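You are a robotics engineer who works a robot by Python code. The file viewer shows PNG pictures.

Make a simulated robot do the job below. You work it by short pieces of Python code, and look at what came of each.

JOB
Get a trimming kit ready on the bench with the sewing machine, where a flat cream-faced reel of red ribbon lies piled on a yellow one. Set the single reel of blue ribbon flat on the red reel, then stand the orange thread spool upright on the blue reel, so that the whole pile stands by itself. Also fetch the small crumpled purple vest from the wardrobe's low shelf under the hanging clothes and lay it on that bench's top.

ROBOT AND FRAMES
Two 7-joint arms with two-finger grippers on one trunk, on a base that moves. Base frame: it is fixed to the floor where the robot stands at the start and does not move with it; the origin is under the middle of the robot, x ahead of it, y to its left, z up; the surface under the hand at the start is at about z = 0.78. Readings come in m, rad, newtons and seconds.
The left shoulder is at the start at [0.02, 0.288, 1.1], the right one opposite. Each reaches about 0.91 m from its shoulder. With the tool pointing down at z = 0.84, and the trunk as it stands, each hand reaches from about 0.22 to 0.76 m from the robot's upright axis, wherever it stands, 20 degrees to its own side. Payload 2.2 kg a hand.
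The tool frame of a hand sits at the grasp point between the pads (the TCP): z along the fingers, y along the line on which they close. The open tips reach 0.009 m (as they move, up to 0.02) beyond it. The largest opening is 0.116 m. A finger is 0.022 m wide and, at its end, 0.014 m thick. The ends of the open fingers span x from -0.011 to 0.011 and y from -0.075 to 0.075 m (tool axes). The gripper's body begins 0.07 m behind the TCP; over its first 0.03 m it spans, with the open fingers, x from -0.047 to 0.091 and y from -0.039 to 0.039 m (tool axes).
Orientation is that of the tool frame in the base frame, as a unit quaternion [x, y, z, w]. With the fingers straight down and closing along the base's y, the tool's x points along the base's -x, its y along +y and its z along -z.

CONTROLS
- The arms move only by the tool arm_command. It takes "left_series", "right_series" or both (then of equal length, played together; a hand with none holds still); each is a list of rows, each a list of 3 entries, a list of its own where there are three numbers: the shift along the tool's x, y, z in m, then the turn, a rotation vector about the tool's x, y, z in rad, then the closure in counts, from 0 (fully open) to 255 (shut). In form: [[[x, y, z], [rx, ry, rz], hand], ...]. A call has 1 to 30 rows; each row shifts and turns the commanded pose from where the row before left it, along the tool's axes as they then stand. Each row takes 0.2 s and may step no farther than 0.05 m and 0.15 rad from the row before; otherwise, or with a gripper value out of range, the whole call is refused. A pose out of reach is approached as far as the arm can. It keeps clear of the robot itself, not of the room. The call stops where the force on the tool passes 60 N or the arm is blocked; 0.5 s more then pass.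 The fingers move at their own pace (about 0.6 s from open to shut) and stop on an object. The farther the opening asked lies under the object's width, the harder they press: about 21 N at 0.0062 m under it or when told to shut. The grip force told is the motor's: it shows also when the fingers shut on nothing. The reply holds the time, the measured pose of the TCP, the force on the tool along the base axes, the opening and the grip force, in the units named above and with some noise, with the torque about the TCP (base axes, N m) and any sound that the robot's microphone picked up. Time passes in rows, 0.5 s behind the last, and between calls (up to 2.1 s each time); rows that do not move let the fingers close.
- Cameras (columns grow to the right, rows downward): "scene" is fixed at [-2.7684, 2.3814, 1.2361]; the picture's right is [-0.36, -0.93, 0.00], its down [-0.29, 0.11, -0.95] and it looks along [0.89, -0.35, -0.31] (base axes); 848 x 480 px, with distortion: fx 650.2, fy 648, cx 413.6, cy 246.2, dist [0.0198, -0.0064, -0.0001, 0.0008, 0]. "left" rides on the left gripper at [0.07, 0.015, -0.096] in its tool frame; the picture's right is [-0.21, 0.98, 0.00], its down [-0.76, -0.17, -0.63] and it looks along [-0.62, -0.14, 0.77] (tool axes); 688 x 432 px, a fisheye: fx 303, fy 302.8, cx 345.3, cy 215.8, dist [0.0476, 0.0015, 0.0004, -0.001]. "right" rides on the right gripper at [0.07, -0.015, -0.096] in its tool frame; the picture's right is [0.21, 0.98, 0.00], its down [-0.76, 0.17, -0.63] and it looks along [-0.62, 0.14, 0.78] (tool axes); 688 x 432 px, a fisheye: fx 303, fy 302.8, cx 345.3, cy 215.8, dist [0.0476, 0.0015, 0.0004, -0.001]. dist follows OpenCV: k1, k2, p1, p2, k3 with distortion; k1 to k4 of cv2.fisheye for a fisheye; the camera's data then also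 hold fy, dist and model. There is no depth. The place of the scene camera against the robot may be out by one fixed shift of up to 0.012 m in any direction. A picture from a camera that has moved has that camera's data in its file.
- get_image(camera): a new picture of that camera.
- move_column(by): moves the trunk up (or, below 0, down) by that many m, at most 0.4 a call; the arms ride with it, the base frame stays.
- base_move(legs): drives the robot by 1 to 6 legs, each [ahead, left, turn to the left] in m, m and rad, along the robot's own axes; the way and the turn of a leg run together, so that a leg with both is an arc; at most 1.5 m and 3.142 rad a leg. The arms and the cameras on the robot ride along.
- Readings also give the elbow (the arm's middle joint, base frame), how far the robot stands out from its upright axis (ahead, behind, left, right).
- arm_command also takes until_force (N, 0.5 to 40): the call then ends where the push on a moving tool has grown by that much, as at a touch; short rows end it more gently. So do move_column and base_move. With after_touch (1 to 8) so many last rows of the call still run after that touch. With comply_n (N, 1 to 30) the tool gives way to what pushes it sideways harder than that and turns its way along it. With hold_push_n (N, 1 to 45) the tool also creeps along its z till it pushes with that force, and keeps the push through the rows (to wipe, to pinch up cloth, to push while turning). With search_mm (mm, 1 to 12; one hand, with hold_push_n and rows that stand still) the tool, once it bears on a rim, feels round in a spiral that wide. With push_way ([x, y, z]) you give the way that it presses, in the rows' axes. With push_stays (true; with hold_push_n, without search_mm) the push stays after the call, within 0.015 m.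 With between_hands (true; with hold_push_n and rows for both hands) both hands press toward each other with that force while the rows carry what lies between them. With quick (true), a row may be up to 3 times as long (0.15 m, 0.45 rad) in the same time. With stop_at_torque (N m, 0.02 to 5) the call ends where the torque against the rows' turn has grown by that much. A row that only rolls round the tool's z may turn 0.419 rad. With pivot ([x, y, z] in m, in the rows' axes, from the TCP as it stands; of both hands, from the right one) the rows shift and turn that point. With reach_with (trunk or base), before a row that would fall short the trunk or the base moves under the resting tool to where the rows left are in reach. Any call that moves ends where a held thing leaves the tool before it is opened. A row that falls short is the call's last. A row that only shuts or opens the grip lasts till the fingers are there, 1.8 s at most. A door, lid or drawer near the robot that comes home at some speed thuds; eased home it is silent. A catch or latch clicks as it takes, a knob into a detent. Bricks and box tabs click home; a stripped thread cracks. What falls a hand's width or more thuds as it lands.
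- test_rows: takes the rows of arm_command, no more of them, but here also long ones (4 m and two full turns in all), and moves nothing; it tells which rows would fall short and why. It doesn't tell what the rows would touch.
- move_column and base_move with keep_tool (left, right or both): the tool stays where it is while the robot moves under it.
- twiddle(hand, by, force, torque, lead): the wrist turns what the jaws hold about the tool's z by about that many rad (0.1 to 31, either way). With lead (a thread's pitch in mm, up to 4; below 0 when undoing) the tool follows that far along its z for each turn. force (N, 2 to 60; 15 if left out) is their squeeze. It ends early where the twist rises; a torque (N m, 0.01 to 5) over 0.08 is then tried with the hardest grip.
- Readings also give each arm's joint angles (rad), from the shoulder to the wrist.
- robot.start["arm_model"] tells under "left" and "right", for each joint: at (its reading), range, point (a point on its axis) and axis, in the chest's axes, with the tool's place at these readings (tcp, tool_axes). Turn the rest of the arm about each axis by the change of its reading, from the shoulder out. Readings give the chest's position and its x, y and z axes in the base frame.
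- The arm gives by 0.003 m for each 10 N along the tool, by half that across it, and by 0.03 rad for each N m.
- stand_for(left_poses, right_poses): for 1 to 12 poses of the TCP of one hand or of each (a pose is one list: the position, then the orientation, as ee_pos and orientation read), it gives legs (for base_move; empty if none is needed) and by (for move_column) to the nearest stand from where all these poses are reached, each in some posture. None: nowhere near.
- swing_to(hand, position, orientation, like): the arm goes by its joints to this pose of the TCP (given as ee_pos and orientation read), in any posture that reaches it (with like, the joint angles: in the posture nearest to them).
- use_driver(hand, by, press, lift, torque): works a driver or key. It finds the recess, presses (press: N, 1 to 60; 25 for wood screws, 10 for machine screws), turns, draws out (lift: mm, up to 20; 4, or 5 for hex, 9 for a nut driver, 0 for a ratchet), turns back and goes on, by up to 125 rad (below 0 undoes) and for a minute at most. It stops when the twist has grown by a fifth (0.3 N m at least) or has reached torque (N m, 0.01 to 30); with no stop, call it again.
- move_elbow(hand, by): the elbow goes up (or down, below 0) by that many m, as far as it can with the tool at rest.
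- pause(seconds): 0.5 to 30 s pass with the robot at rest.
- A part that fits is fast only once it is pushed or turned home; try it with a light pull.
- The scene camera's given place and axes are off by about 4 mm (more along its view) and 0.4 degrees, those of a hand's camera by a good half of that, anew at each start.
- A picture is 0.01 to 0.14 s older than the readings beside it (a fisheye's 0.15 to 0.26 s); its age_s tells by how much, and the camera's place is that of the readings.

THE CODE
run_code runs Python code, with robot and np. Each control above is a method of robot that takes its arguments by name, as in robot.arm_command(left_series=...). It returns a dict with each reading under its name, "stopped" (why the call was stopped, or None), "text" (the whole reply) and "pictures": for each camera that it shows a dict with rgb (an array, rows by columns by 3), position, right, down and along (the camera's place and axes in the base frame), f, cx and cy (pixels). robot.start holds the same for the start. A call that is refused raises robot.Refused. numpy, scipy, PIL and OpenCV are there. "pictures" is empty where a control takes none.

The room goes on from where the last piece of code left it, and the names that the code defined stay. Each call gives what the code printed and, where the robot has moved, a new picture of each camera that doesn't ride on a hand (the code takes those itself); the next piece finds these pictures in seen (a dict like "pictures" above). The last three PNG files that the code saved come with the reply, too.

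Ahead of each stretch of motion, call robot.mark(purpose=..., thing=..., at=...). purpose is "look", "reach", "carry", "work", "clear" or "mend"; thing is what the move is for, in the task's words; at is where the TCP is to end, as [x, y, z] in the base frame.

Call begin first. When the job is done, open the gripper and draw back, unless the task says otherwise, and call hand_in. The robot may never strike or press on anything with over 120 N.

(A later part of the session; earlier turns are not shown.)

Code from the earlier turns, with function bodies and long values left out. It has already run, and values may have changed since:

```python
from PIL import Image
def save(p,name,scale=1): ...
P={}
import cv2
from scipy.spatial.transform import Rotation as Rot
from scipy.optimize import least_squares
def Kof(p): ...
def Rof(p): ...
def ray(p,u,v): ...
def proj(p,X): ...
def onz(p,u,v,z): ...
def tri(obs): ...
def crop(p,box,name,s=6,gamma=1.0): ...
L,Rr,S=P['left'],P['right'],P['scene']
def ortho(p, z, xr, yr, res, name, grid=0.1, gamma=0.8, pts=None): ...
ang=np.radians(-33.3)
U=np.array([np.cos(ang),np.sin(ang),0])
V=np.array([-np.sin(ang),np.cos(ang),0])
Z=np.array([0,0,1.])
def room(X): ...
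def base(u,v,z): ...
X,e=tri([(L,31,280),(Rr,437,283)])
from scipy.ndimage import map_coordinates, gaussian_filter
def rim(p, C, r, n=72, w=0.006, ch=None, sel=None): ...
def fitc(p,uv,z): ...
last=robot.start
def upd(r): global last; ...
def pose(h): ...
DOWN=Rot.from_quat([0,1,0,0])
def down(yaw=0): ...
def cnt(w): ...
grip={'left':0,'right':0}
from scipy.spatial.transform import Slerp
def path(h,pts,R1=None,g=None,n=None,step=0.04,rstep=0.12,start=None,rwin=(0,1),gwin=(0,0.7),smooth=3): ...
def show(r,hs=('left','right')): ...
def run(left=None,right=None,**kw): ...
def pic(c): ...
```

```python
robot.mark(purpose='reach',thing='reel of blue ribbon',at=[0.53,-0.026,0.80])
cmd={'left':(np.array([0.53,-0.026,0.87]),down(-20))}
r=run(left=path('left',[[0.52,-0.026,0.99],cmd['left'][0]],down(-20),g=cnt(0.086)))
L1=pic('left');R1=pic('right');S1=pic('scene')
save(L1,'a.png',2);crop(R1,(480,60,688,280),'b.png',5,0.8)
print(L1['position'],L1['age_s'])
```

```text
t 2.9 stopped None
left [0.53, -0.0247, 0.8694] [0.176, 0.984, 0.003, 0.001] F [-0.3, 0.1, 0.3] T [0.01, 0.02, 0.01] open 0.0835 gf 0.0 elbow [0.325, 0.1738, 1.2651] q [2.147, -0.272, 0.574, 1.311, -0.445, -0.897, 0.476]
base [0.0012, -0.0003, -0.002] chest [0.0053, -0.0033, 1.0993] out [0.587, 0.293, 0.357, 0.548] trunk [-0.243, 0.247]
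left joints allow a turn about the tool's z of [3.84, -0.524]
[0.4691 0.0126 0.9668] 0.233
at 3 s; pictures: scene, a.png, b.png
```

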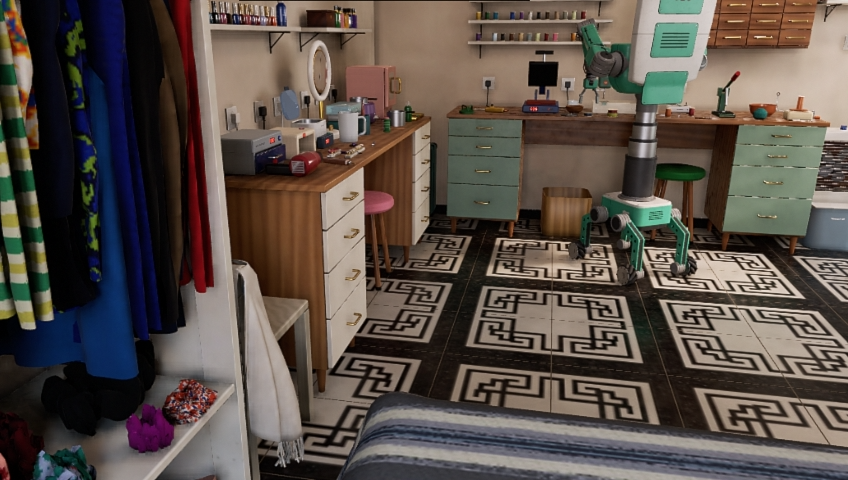

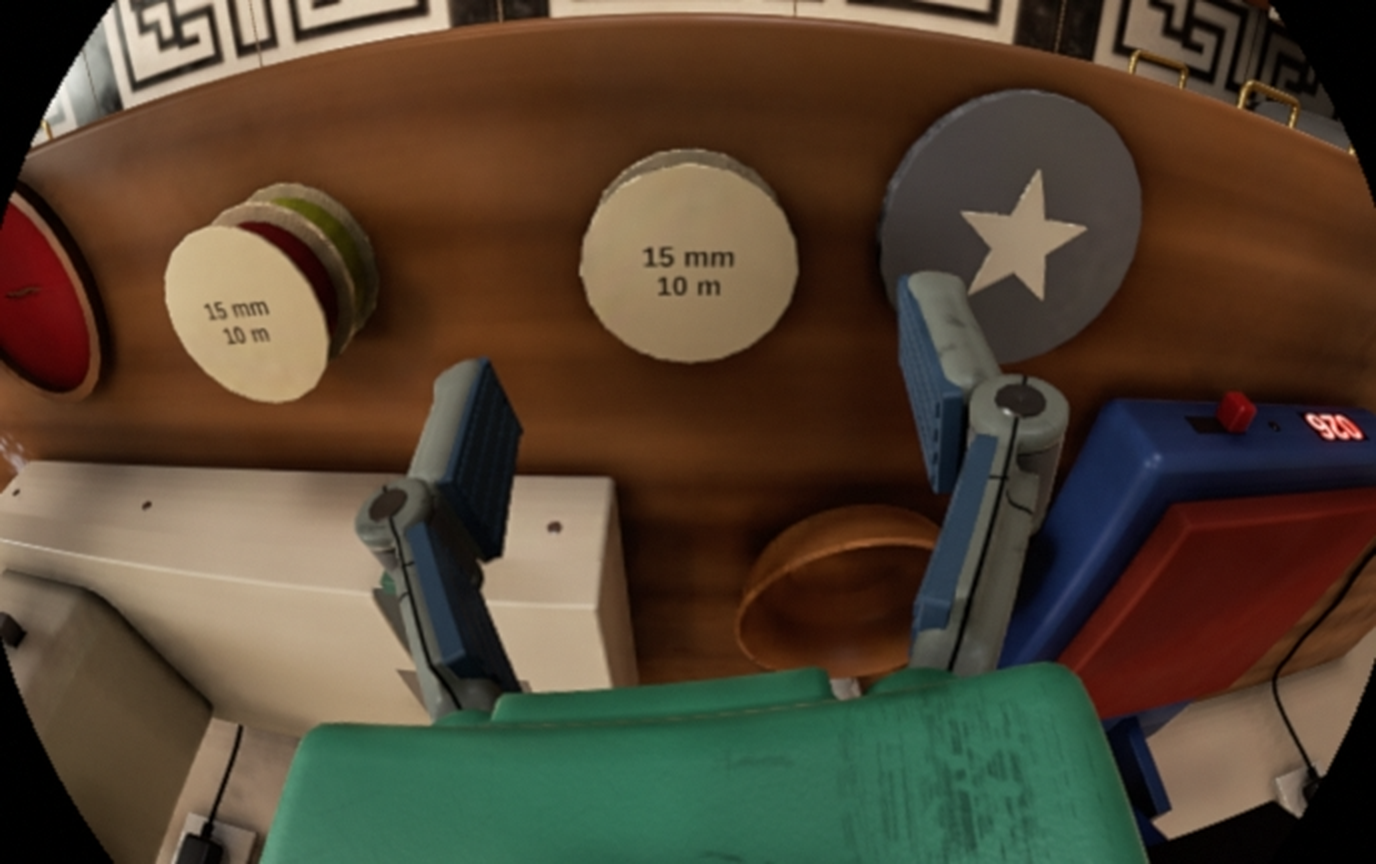

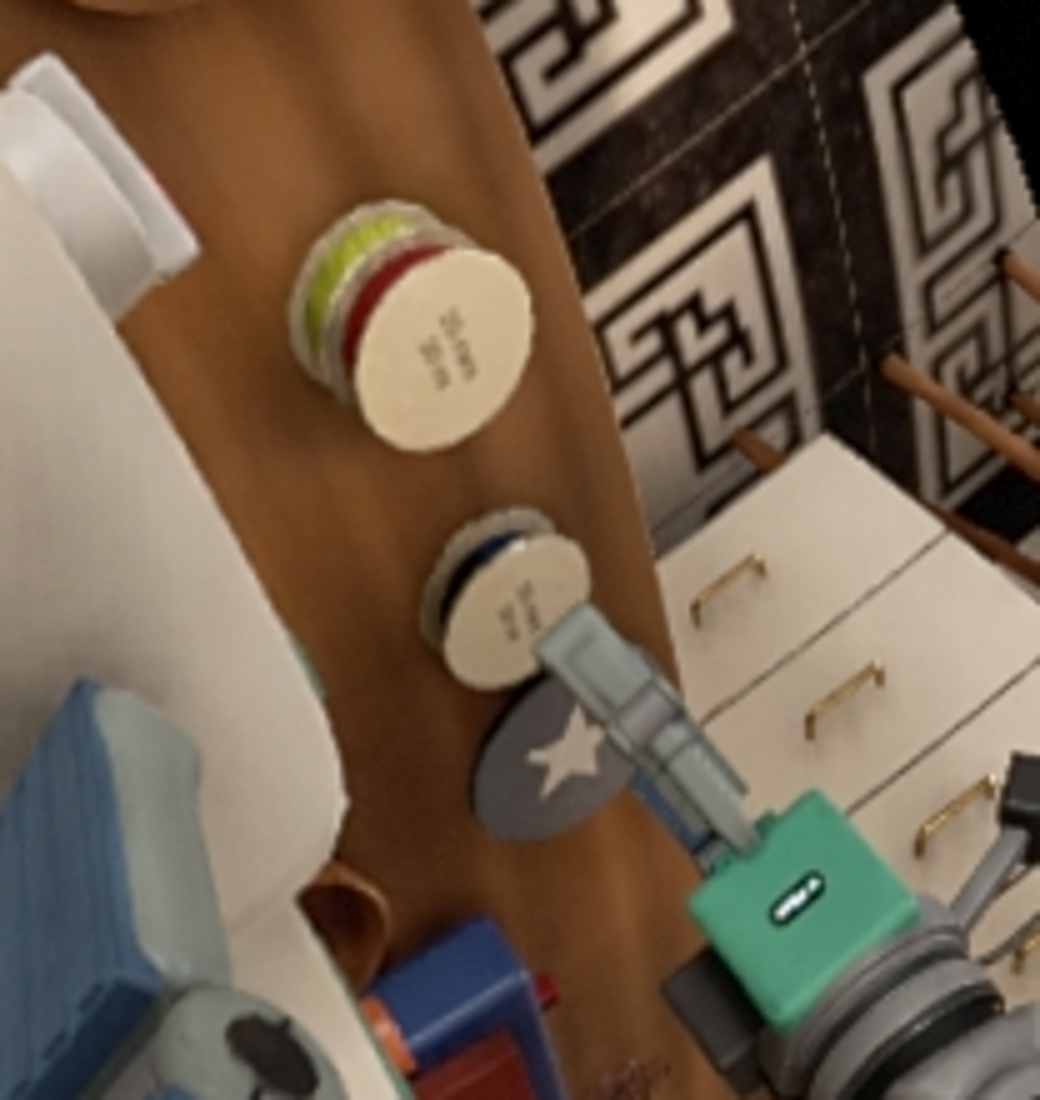

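```python
def joint(obs,C,r):
    def f(q):
        o=[]
        for p,uv in obs:
            W=np.array([onz(p,u,v,q[2]) for u,v in uv])
            o.append((np.hypot(*(W[:,:2]-q[:2]).T)-q[3])/np.linalg.norm(p['position']-q[:3])*303)
        return np.concatenate(o)
    s=least_squares(f,[*C,r],loss='cauchy',f_scale=0.5); return s.x,np.median(abs(f(s.x)))
for nm,C in dict(red=[0.454,-0.143,0.816],blue=[0.53,-0.026,0.798]).items():
    obs=[(p,rim(p,C,0.0325)) for p in (L,L1,Rr)]
    for dz in (-0.003,0,0.003):
        print(nm,C[2]+dz,[fitc(p,uv,C[2]+dz)[0] for p,uv in obs])
    print(joint(obs[:2],C,0.0325),joint(obs,C,0.0325))
def tipcorner(p,r,h,u,v,ytool):
    p0=np.array(r[h+'_ee_pos']);R=Rot.from_quat(r[h+'_orientation'])
    o=R.inv().apply(p['position']-p0); d=R.inv().apply(ray(p,u,v))
    return o+d*(ytool-o[1])/d[1]
print(tipcorner(L1,last,'left',245,180,-0.0835/2),tipcorner(L1,last,'left',261,215,-0.0835/2),tipcorner(L1,last,'left',449.5,139,0.0835/2))
print(tipcorner(L,robot.start,'left',202.5,197,-0.1144/2),tipcorner(L,robot.start,'left',501,140,0.1144/2))
print(onz(L1,441,120,0.783),onz(L1,400,132,0.798))
crop(L1,(170,60,540,300),'a.png',4,0.8)
```

```text
red 0.813 [array([ 0.4557, -0.1459,  0.0325]), array([ 0.4532, -0.1496,  0.0321]), array([ 0.451 , -0.1407,  0.0328])]
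red 0.816 [array([ 0.4553, -0.1448,  0.0322]), array([ 0.4543, -0.1507,  0.0332]), array([ 0.4505, -0.1436,  0.0325])]
red 0.819 [array([ 0.4549, -0.1437,  0.0319]), array([ 0.4546, -0.1474,  0.0325]), array([ 0.45  , -0.1465,  0.0322])]
(array([ 0.4551, -0.1445,  0.8167,  0.0321]), np.float64(0.2999109549166994)) (array([ 0.4548, -0.1445,  0.8167,  0.0322]), np.float64(1.1861390585605351))
blue 0.795 [array([ 0.5319, -0.0264,  0.0325]), array([ 0.5336, -0.0283,  0.0334]), array([ 0.5282, -0.0251,  0.0326])]
blue 0.798 [array([ 0.5309, -0.0263,  0.0323]), array([ 0.5325, -0.0276,  0.0328]), array([ 0.5272, -0.0288,  0.0323])]
blue 0.801 [array([ 0.53  , -0.0261,  0.032 ]), array([ 0.5313, -0.0269,  0.0322]), array([ 0.5261, -0.0325,  0.0321])]
(array([ 0.5295, -0.0258,  0.8056,  0.0313]), np.float64(0.3925629633559147)) (array([ 0.53  , -0.0264,  0.7956,  0.0335]), np.float64(0.9200757019799911))
[ 0.0135 -0.0418  0.0089] [-0.0058 -0.0418  0.0083] [0.0189 0.0418 0.0004]
[ 0.0149 -0.0572  0.0003] [ 0.0219  0.0572 -0.0118]
[0.5618 0.0287 0.783 ] [0.5486 0.002  0.798 ]
at 3 s; pictures: a.png
```

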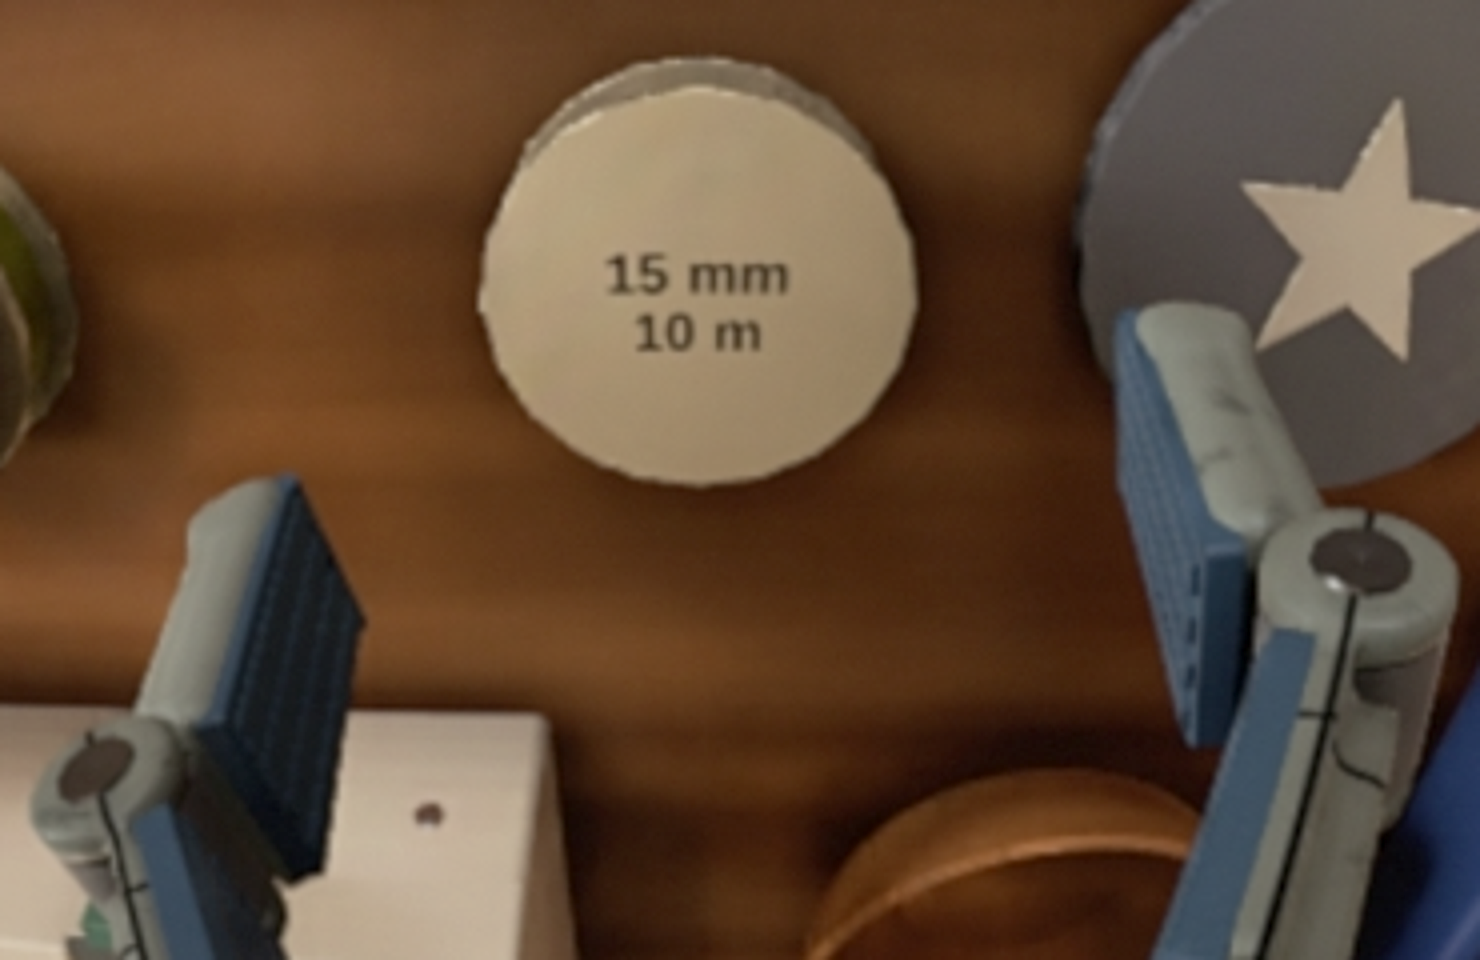

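```python
Gb=np.array([0.5318,-0.0273,0.8005])
robot.mark(purpose='reach',thing='reel of blue ribbon',at=Gb.tolist())
def hold(g,n=1): return [[[0,0,0],[0,0,0],int(round(g))] for i in range(n)]
r=run(left=path('left',[Gb],down(-20),n=4)+hold(cnt(0.058)))
L2=pic('left');R2=pic('right')
save(L2,'a.png',2);crop(R2,(510,80,660,250),'b.png',6,0.8)
```

```text
t 5.2 stopped None
left [0.532, -0.0285, 0.8042] [0.171, 0.985, 0.0, 0.0] F [0.2, 0.2, -0.1] T [-0.01, 0.01, -0.01] open 0.0597 gf 10.3 elbow [0.3435, 0.1704, 1.2188] q [1.997, -0.283, 0.565, 1.253, -0.548, -0.84, 0.536]
base [0.0013, -0.0003, -0.002] chest [0.0054, -0.0034, 1.099] out [0.591, 0.293, 0.357, 0.549] trunk [-0.243, 0.247]
left joints allow a turn about the tool's z of [3.84, -0.698]
at 5 s; pictures: scene, a.png, b.png
```

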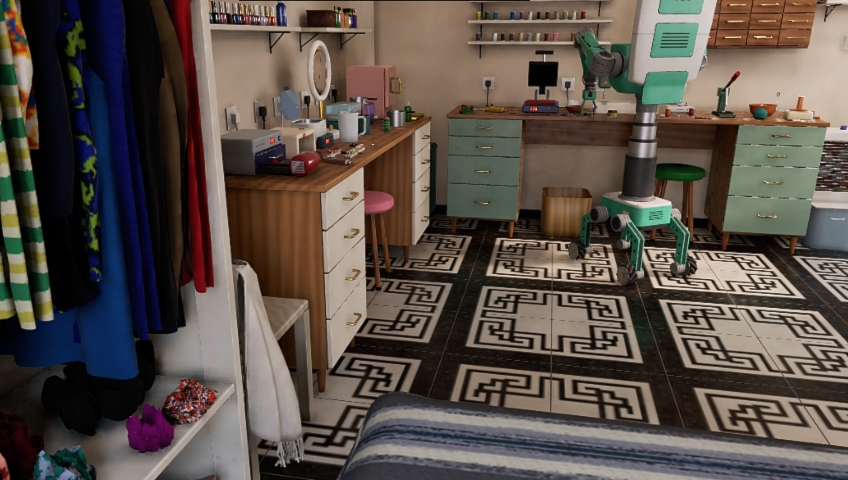

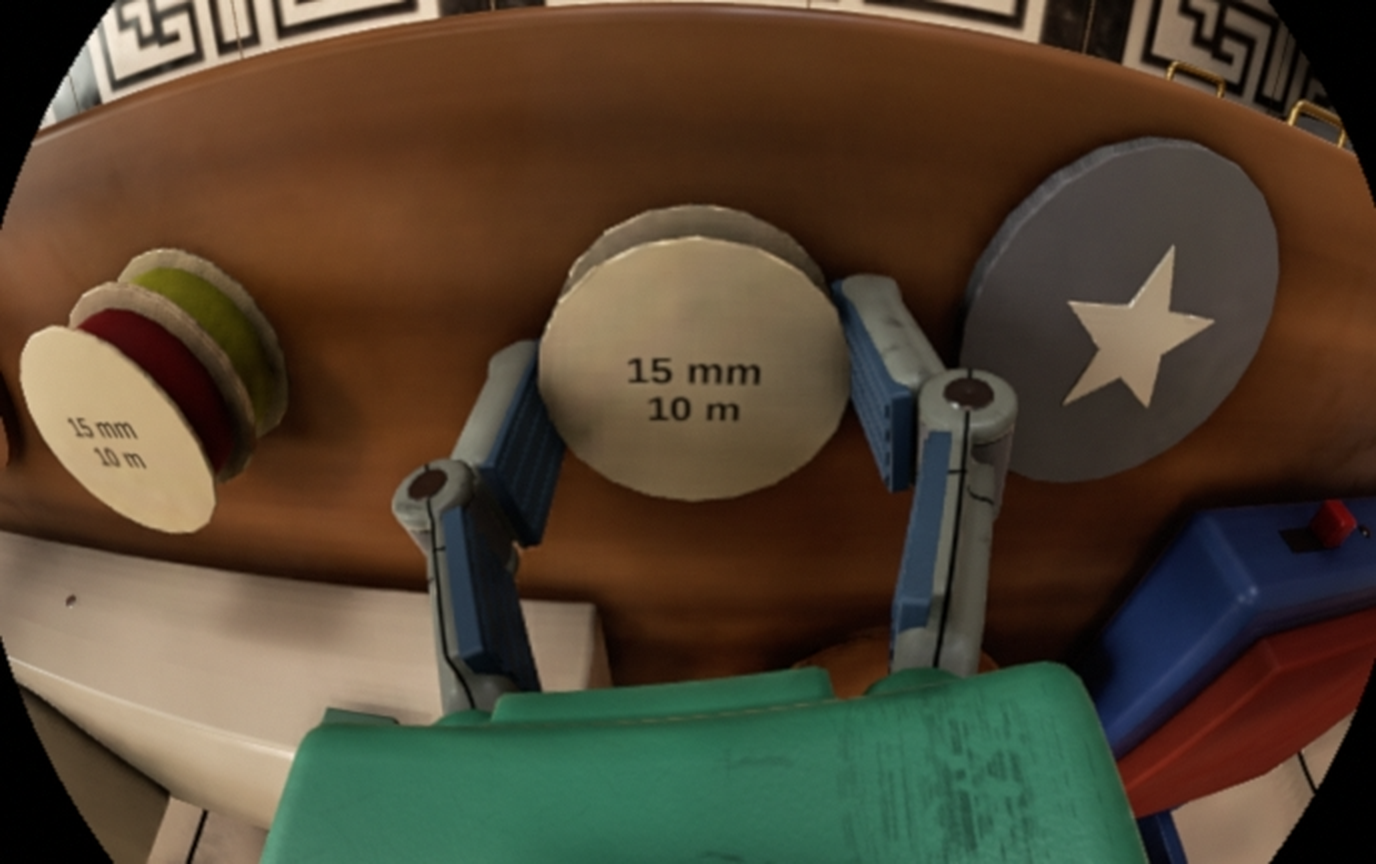

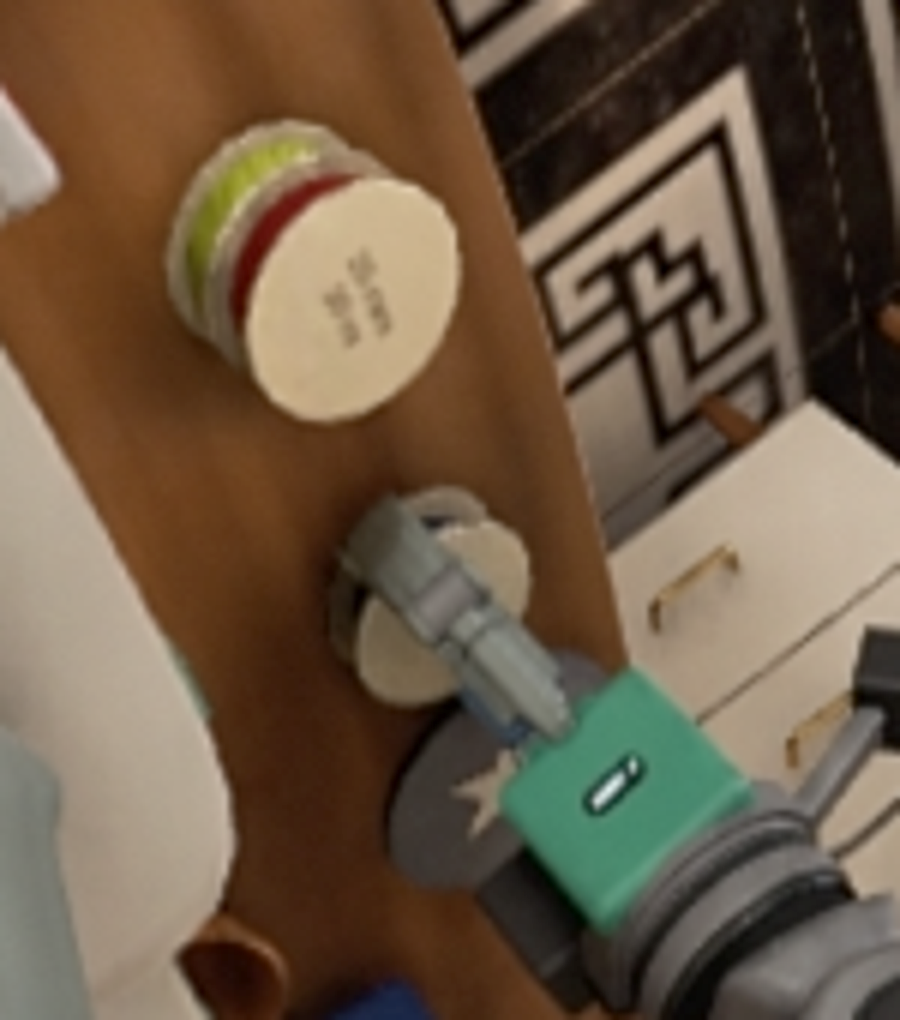

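```python
C=[0.4548,-0.146,0.819]
obs=[(p,rim(p,C,0.032,w=0.005)) for p in (L,L1,L2)]
for z in (0.816,0.819,0.822): print(z,[fitc(p,uv,z)[:2] for p,uv in obs])
print(joint(obs,C,0.032))
C=[0.532,-0.028,0.80]
obs=[(p,rim(p,C,0.032,w=0.003)) for p in (L,L1,L2)]
for z in (0.798,0.80,0.802): print(z,[fitc(p,uv,z)[:2] for p,uv in obs])
print(joint(obs,C,0.032))
print(L2['position'], last['text'])
print('star',tri([(L,431.5,106),(L1,520,84.5),(L2,586.5,121.5)]))
```

```text
0.816 [(array([ 0.4553, -0.1448,  0.0322]), np.float64(0.00015223879785145056)), (array([ 0.4543, -0.1509,  0.0333]), np.float64(0.00013815908872285426)), (array([ 0.4551, -0.1539,  0.0337]), np.float64(0.00016933463903938406))]
0.819 [(array([ 0.4549, -0.1437,  0.0319]), np.float64(0.00015089084266839414)), (array([ 0.4546, -0.1476,  0.0326]), np.float64(0.00013580081086735085)), (array([ 0.4557, -0.1482,  0.0325]), np.float64(0.00016601437937734456))]
0.822 [(array([ 0.4545, -0.1426,  0.0317]), np.float64(0.00014954316204050452)), (array([ 0.4549, -0.1444,  0.032 ]), np.float64(0.00013343539045215097)), (array([ 0.4563, -0.1424,  0.0313]), np.float64(0.00016016303970539138))]
(array([ 0.4558, -0.1442,  0.8211,  0.0318]), np.float64(0.8670700396805006))
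0.798 [(array([ 0.5311, -0.0263,  0.0322]), np.float64(0.00021808850180732656)), (array([ 0.5325, -0.0277,  0.0328]), np.float64(0.00012336755030596322)), (array([ 0.5334, -0.0281,  0.0329]), np.float64(0.0001735019570401307))]
0.8 [(array([ 0.5304, -0.0262,  0.032 ]), np.float64(0.00021724623510584878)), (array([ 0.5318, -0.0272,  0.0324]), np.float64(0.00012190535304380801)), (array([ 0.5322, -0.0274,  0.0323]), np.float64(0.0001700530815644287))]
0.802 [(array([ 0.5298, -0.0261,  0.0319]), np.float64(0.00021631154398199168)), (array([ 0.531 , -0.0267,  0.032 ]), np.float64(0.00012044330422344637)), (array([ 0.531 , -0.0266,  0.0316]), np.float64(0.00016661173578283797))]
(array([ 0.5312, -0.0267,  0.8017,  0.0319]), np.float64(0.4586902317972119))
[0.4721 0.0097 0.9012] t: 5.2
left_ee_pos: [0.532, -0.0285, 0.8042]
left_orientation: [0.171, 0.985, 0.0, 0.0]
left_force: [0.2, 0.2, -0.1]
left_ft_torque: [-0.01, 0.01, -0.01]
left_opening: 0.0597
left_grasp_force: 10.3
left_joint angles: [1.997, -0.283, 0.565, 1.253, -0.548, -0.84, 0.536]
left_elbow: [0.3435, 0.1704, 1.2188]
right_ee_pos: [0.4663, -0.4736, 1.0764]
right_orientation: [0.0, 1.0, 0.002, -0.002]
right_force: [-0.6, 0.6, 0.2]
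right_ft_torque: [0.0, 0.01, -0.02]
right_opening: 0.1145
right_grasp_force: 0.1
right_joint angles: [2.772, 0.143, -0.367, 1.682, 0.007, -1.063, -0.396]
right_elbow: [0.1785, -0.3525, 1.4227]
left joints allow a turn about the tool's z of: [3.84, -0.698]
trunk travel left (down, up): [-0.243, 0.247]
robot x, y, heading: [0.0013, -0.0003, -0.002]
stands out: [0.591, 0.293, 0.357, 0.549]
chest position: [0.0054, -0.0034, 1.099]
chest axes: [[1.0, 0.0, -0.0043], [0.0, 1.0, 0.0026], [0.0043, -0.0026, 1.0]]
star (array([0.5582, 0.0829, 0.7925]), [array([0.5, 0.5]), array([-2.5, -0.9]), array([1.6, 0.5])])
at 5 s; pictures: none, as the robot has not moved
```

```python
Pb=np.array([0.456,-0.146,0.8432])
robot.mark(purpose='carry',thing='reel of blue ribbon',at=Pb.tolist())
p0,R0=pose('left')
r=run(left=path('left',[p0+[0,0,0.075],Pb+[0,0,0.04],Pb+[0,0,0.007]],R0,step=0.032))
L3=pic('left');R3=pic('right')
save(L3,'a.png',2);crop(R3,(510,60,660,230),'b.png',6,0.8)
```

```text
t 7.5 stopped None
left [0.4579, -0.1453, 0.8494] [0.171, 0.985, 0.0, 0.0] F [0.4, -0.4, 0.0] T [0.0, -0.02, 0.05] open 0.0597 gf 10.3 elbow [0.3386, 0.142, 1.2061] q [1.943, -0.344, 0.949, 1.211, -0.901, -1.065, 0.92]
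base [0.0012, -0.0003, -0.002] chest [0.0033, -0.0045, 1.0996] out [0.521, 0.293, 0.359, 0.548] trunk [-0.243, 0.247]
left joints allow a turn about the tool's z of [4.014, -0.349]
at 7 s; pictures: scene, a.png, b.png
```

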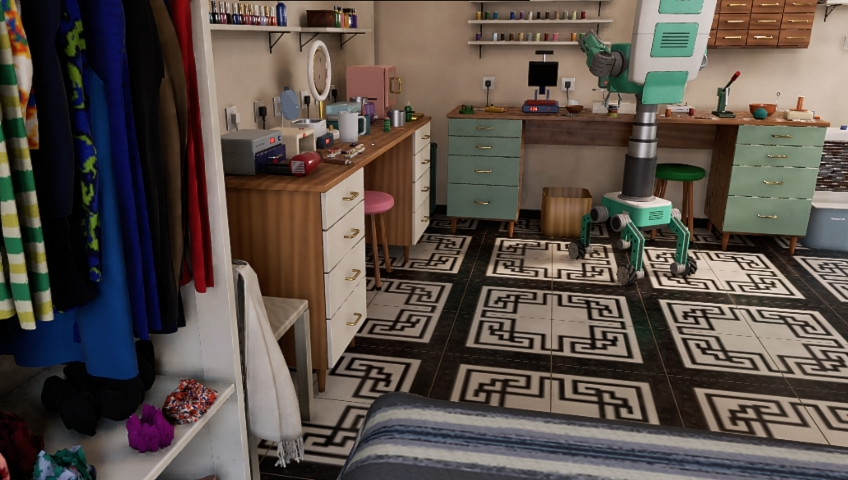

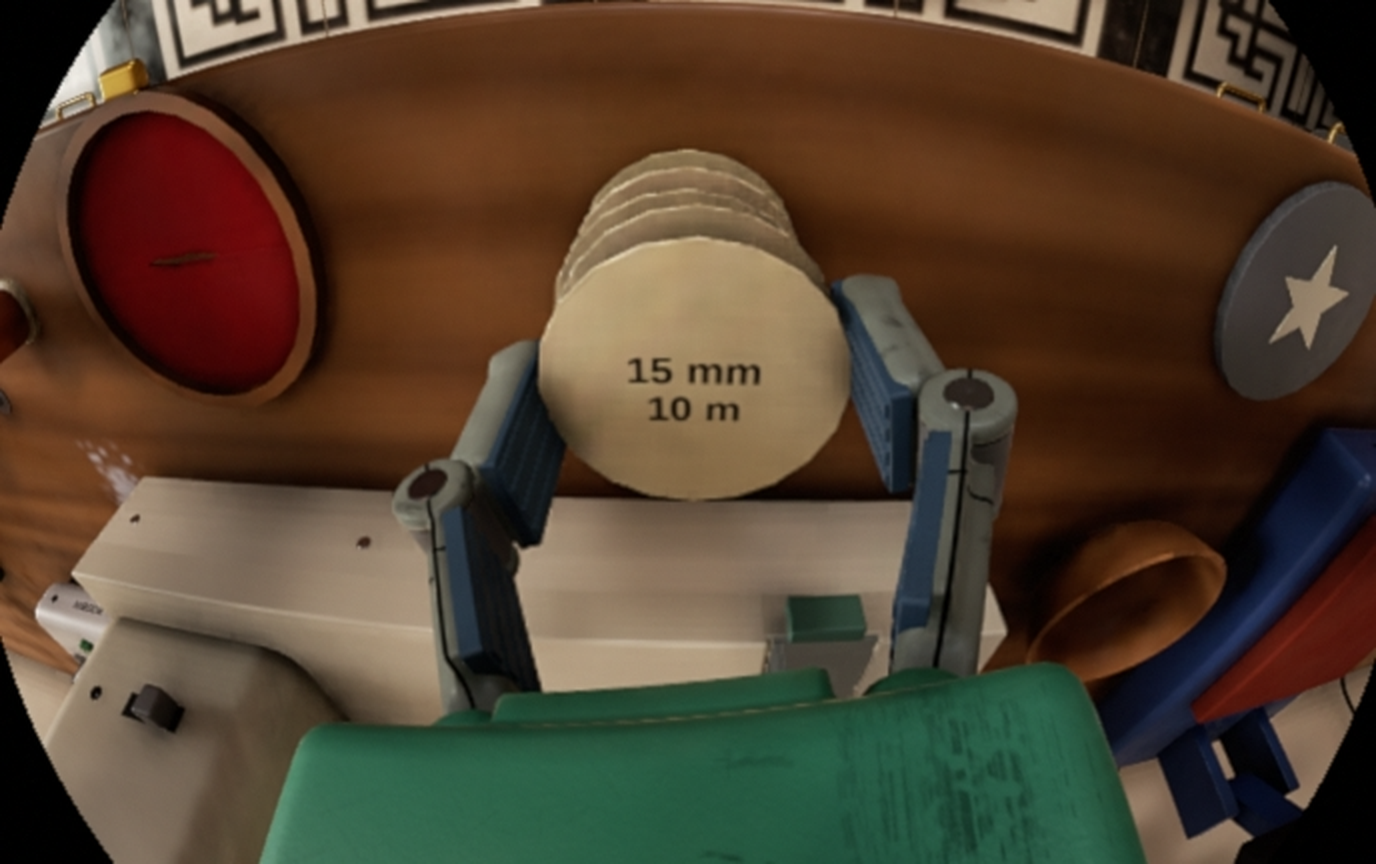

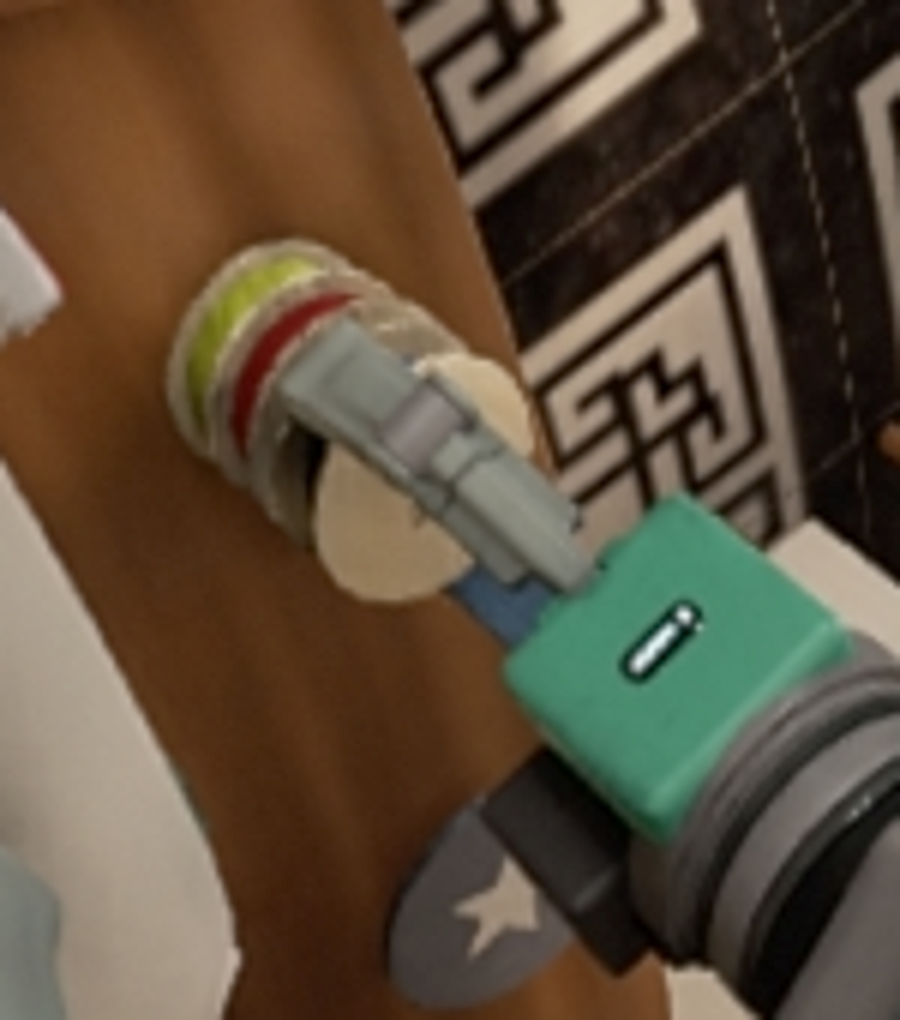

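```python
def brow(h,d,g=None):
    return [pose(h)[1].inv().apply(np.array(d,float)).tolist(),[0,0,0],int(grip[h] if g is None else round(g))]
rows=[brow('left',[-0.0017,-0.0008,-0.003])]+[brow('left',[0,0,-0.0015]) for i in range(5)]
r=run(left=rows,until_force=2.5)
L4=pic('left');R4=pic('right')
save(L4,'a.png',2);crop(R4,(510,60,660,230),'b.png',6,0.8)
```

```text
t 9.1 stopped stopped in row 6 (left hand): the force on the tool changed by as much as was asked; the commanded pose now lies on the row's line, as far along as the tool got
left [0.4536, -0.1442, 0.8433] [0.171, 0.985, 0.0, 0.0] F [-0.7, 0.0, 1.1] T [-0.04, 0.05, 0.0] open 0.0597 gf 9.8 elbow [0.3446, 0.147, 1.1957] q [1.906, -0.328, 0.988, 1.222, -0.97, -1.082, 0.958]
base [0.0012, -0.0003, -0.002] chest [0.0032, -0.0044, 1.0993] out [0.521, 0.293, 0.358, 0.548] trunk [-0.244, 0.246]
left joints allow a turn about the tool's z of [4.014, -0.698]
stopped in row 6 (left hand) the force on the tool changed by as much as was asked; the commanded pose now lies on the row's line, as far along as the tool got
at 9 s; pictures: scene, a.png, b.png
```

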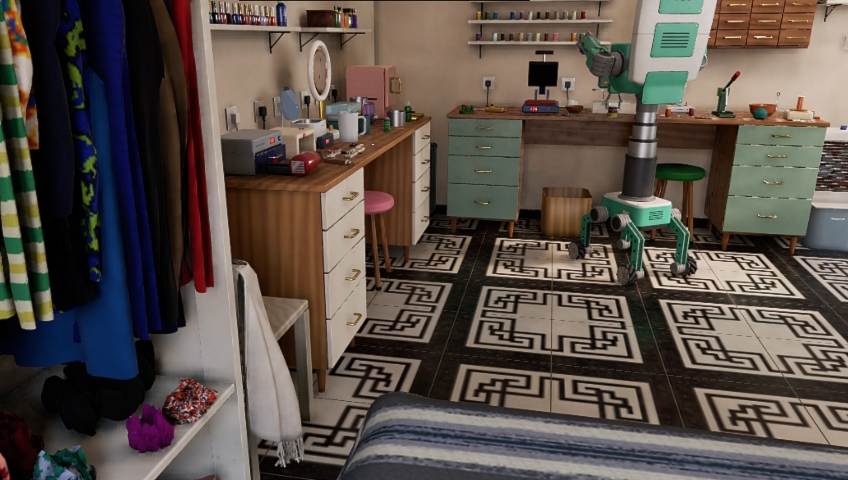

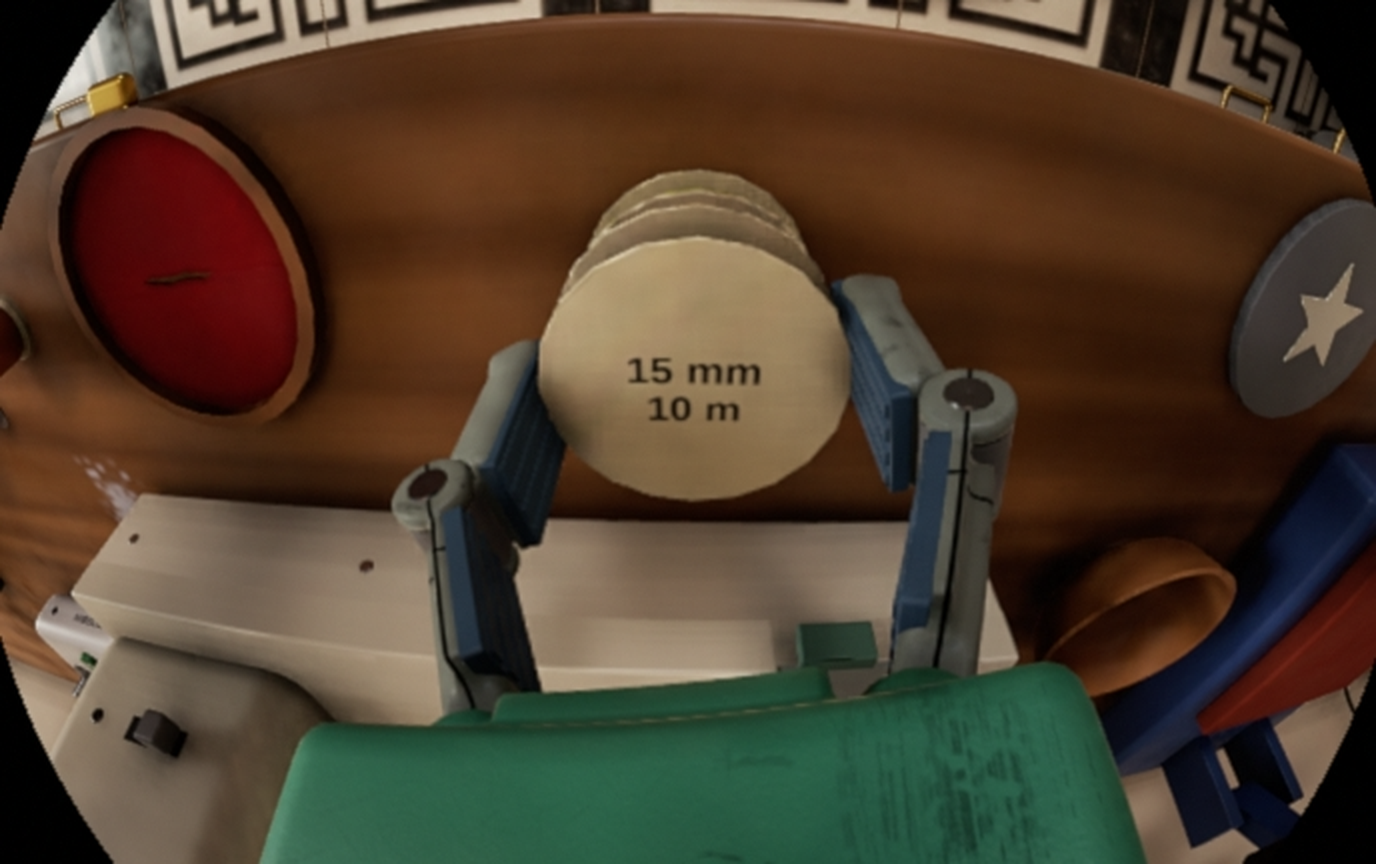

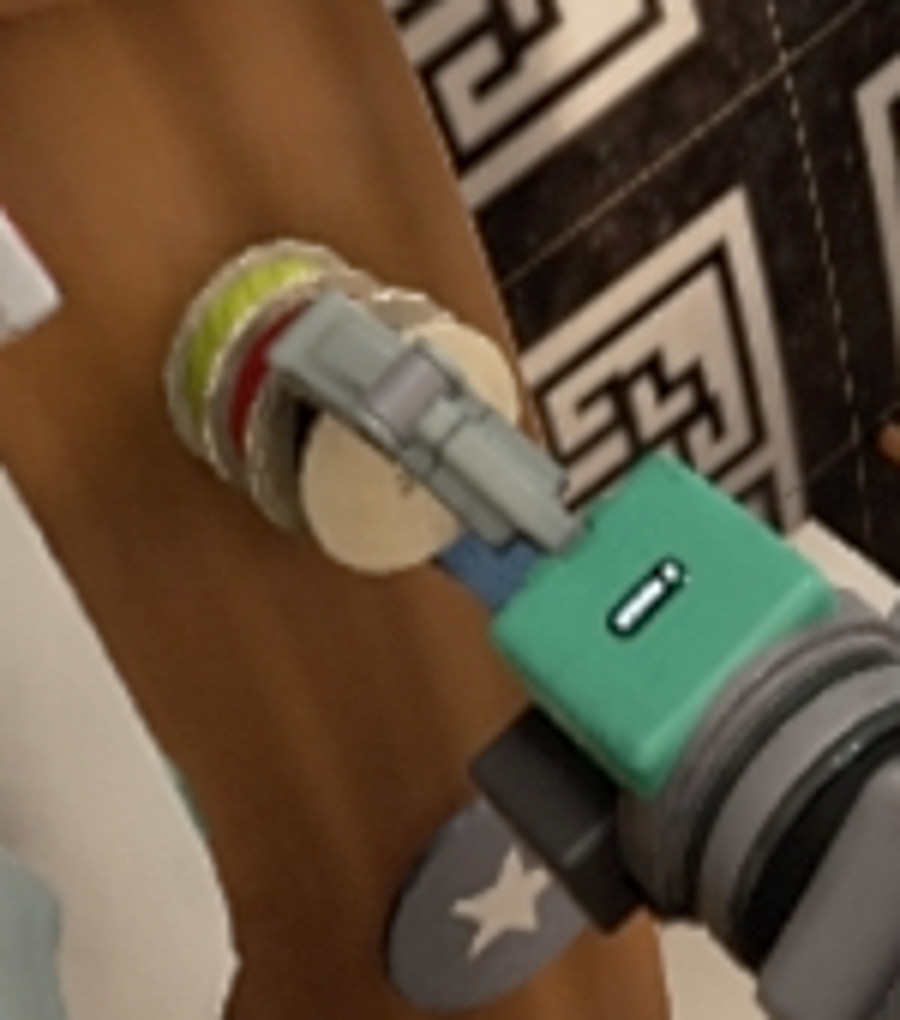

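```python
Lt=np.array([0.37,0.22,1.0])
p0,R0=pose('left')
g=round(cnt(0.088)); gold=grip['left']; grip['left']=g
rows=hold(g)+path('left',[p0+[0,0,0.12],Lt],down(-15),step=0.045)
print(len(rows),robot.test_rows(left_series=rows)['text'])
robot.mark(purpose='clear',thing='reel of blue ribbon',at=Lt.tolist())
r=run(left=rows)
L5=pic('left');R5=pic('right')
save(L5,'a.png',2);crop(R5,(510,60,660,230),'b.png',6,0.8)
```

```text
14 every row is in reach
t 13.6 stopped None
left [0.3701, 0.2162, 0.9949] [0.132, 0.991, -0.006, -0.001] F [-0.7, 0.3, -0.4] T [0.0, 0.0, 0.01] open 0.0867 gf 0.1 elbow [0.2222, 0.5031, 1.3183] q [2.459, 0.693, 0.871, 2.22, -1.045, -1.168, 0.916]
base [0.0012, -0.0003, -0.002] chest [0.0039, -0.0005, 1.099] out [0.521, 0.293, 0.583, 0.548] trunk [-0.244, 0.246]
left joints allow a turn about the tool's z of [4.014, -3.491]
at 14 s; pictures: scene, a.png, b.png
```

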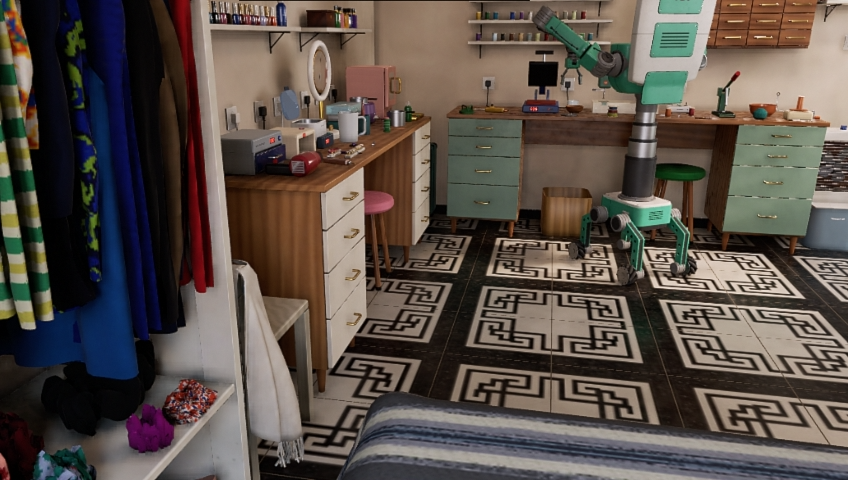

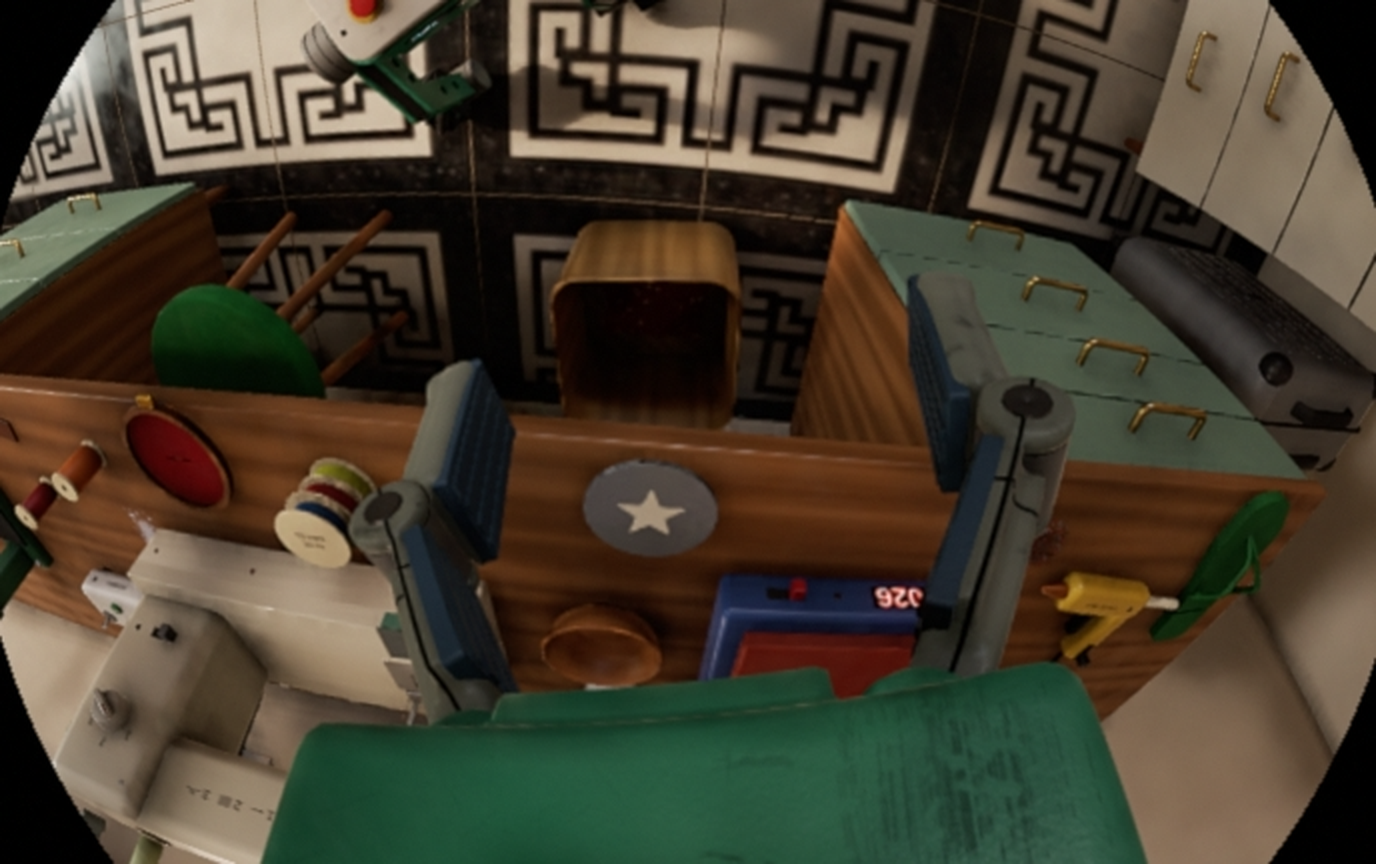

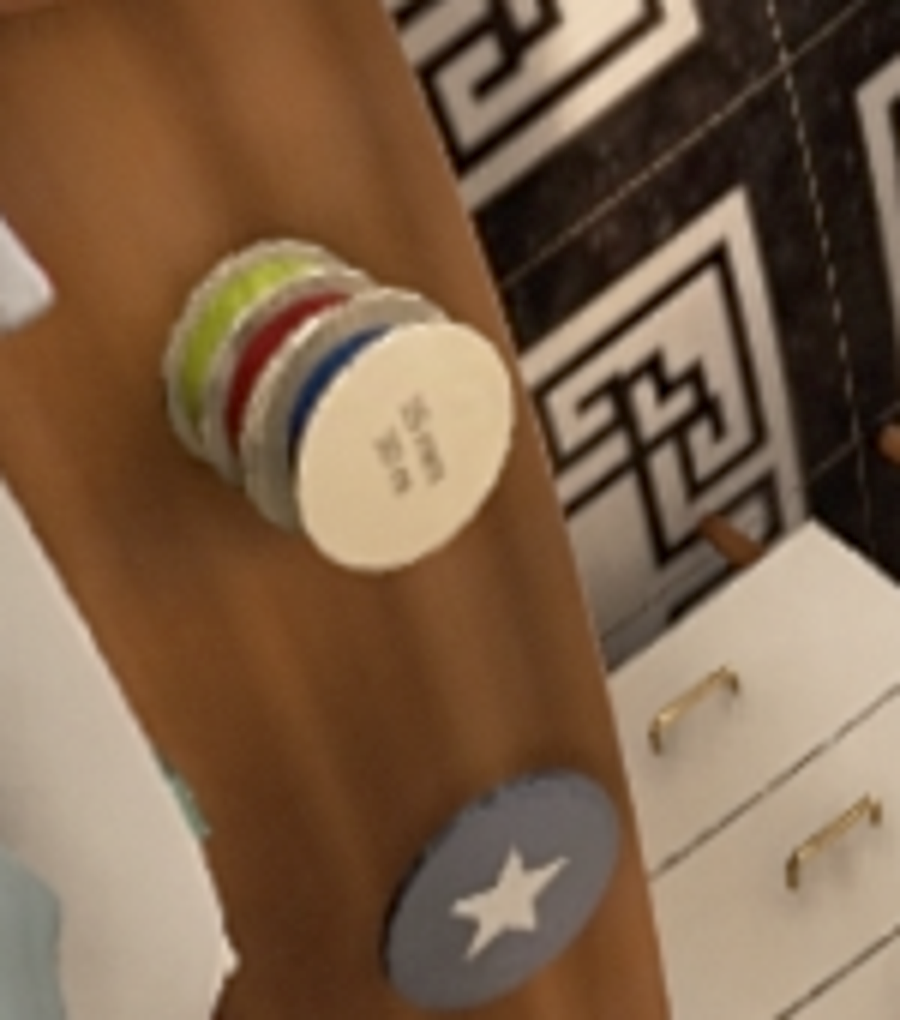

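```python
X,e=tri([(L,53,37.5),(S,668,107.5),(L5,32.3,243)]);print(X,e)
Sp=np.array([0.287,-0.398,0.90])
rows=path('right',[[0.41,-0.465,1.11],[0.29,-0.41,1.10],Sp],down(0),g=cnt(0.064),gwin=(0.25,0.9),step=0.042)
print(len(rows),robot.test_rows(right_series=rows)['text'])
robot.mark(purpose='reach',thing='orange thread spool',at=[0.287,-0.398,0.825])
r=run(right=rows)
L6=pic('left');R6=pic('right')
save(R6,'a.png',2)
```

```text
[ 0.2885 -0.3957  0.838 ] [array([-1.1, -0.6]), array([-0.6,  0.9]), array([-1.3,  1.8])]
11 every row is in reach
t 16.3 stopped None
right [0.2873, -0.4002, 0.905] [0.0, 1.0, -0.001, -0.002] F [1.0, -0.8, 0.5] T [0.0, 0.02, 0.01] open 0.0626 gf 0.0 elbow [0.1976, -0.2883, 1.4212] q [2.712, -0.038, -0.454, 2.485, 0.667, -0.351, -1.04]
base [0.0013, -0.0003, -0.002] chest [0.0036, -0.0002, 1.099] out [0.422, 0.293, 0.583, 0.456] trunk [-0.244, 0.246]
right joints allow a turn about the tool's z of [1.396, -3.665]
at 16 s; pictures: scene, a.png
```

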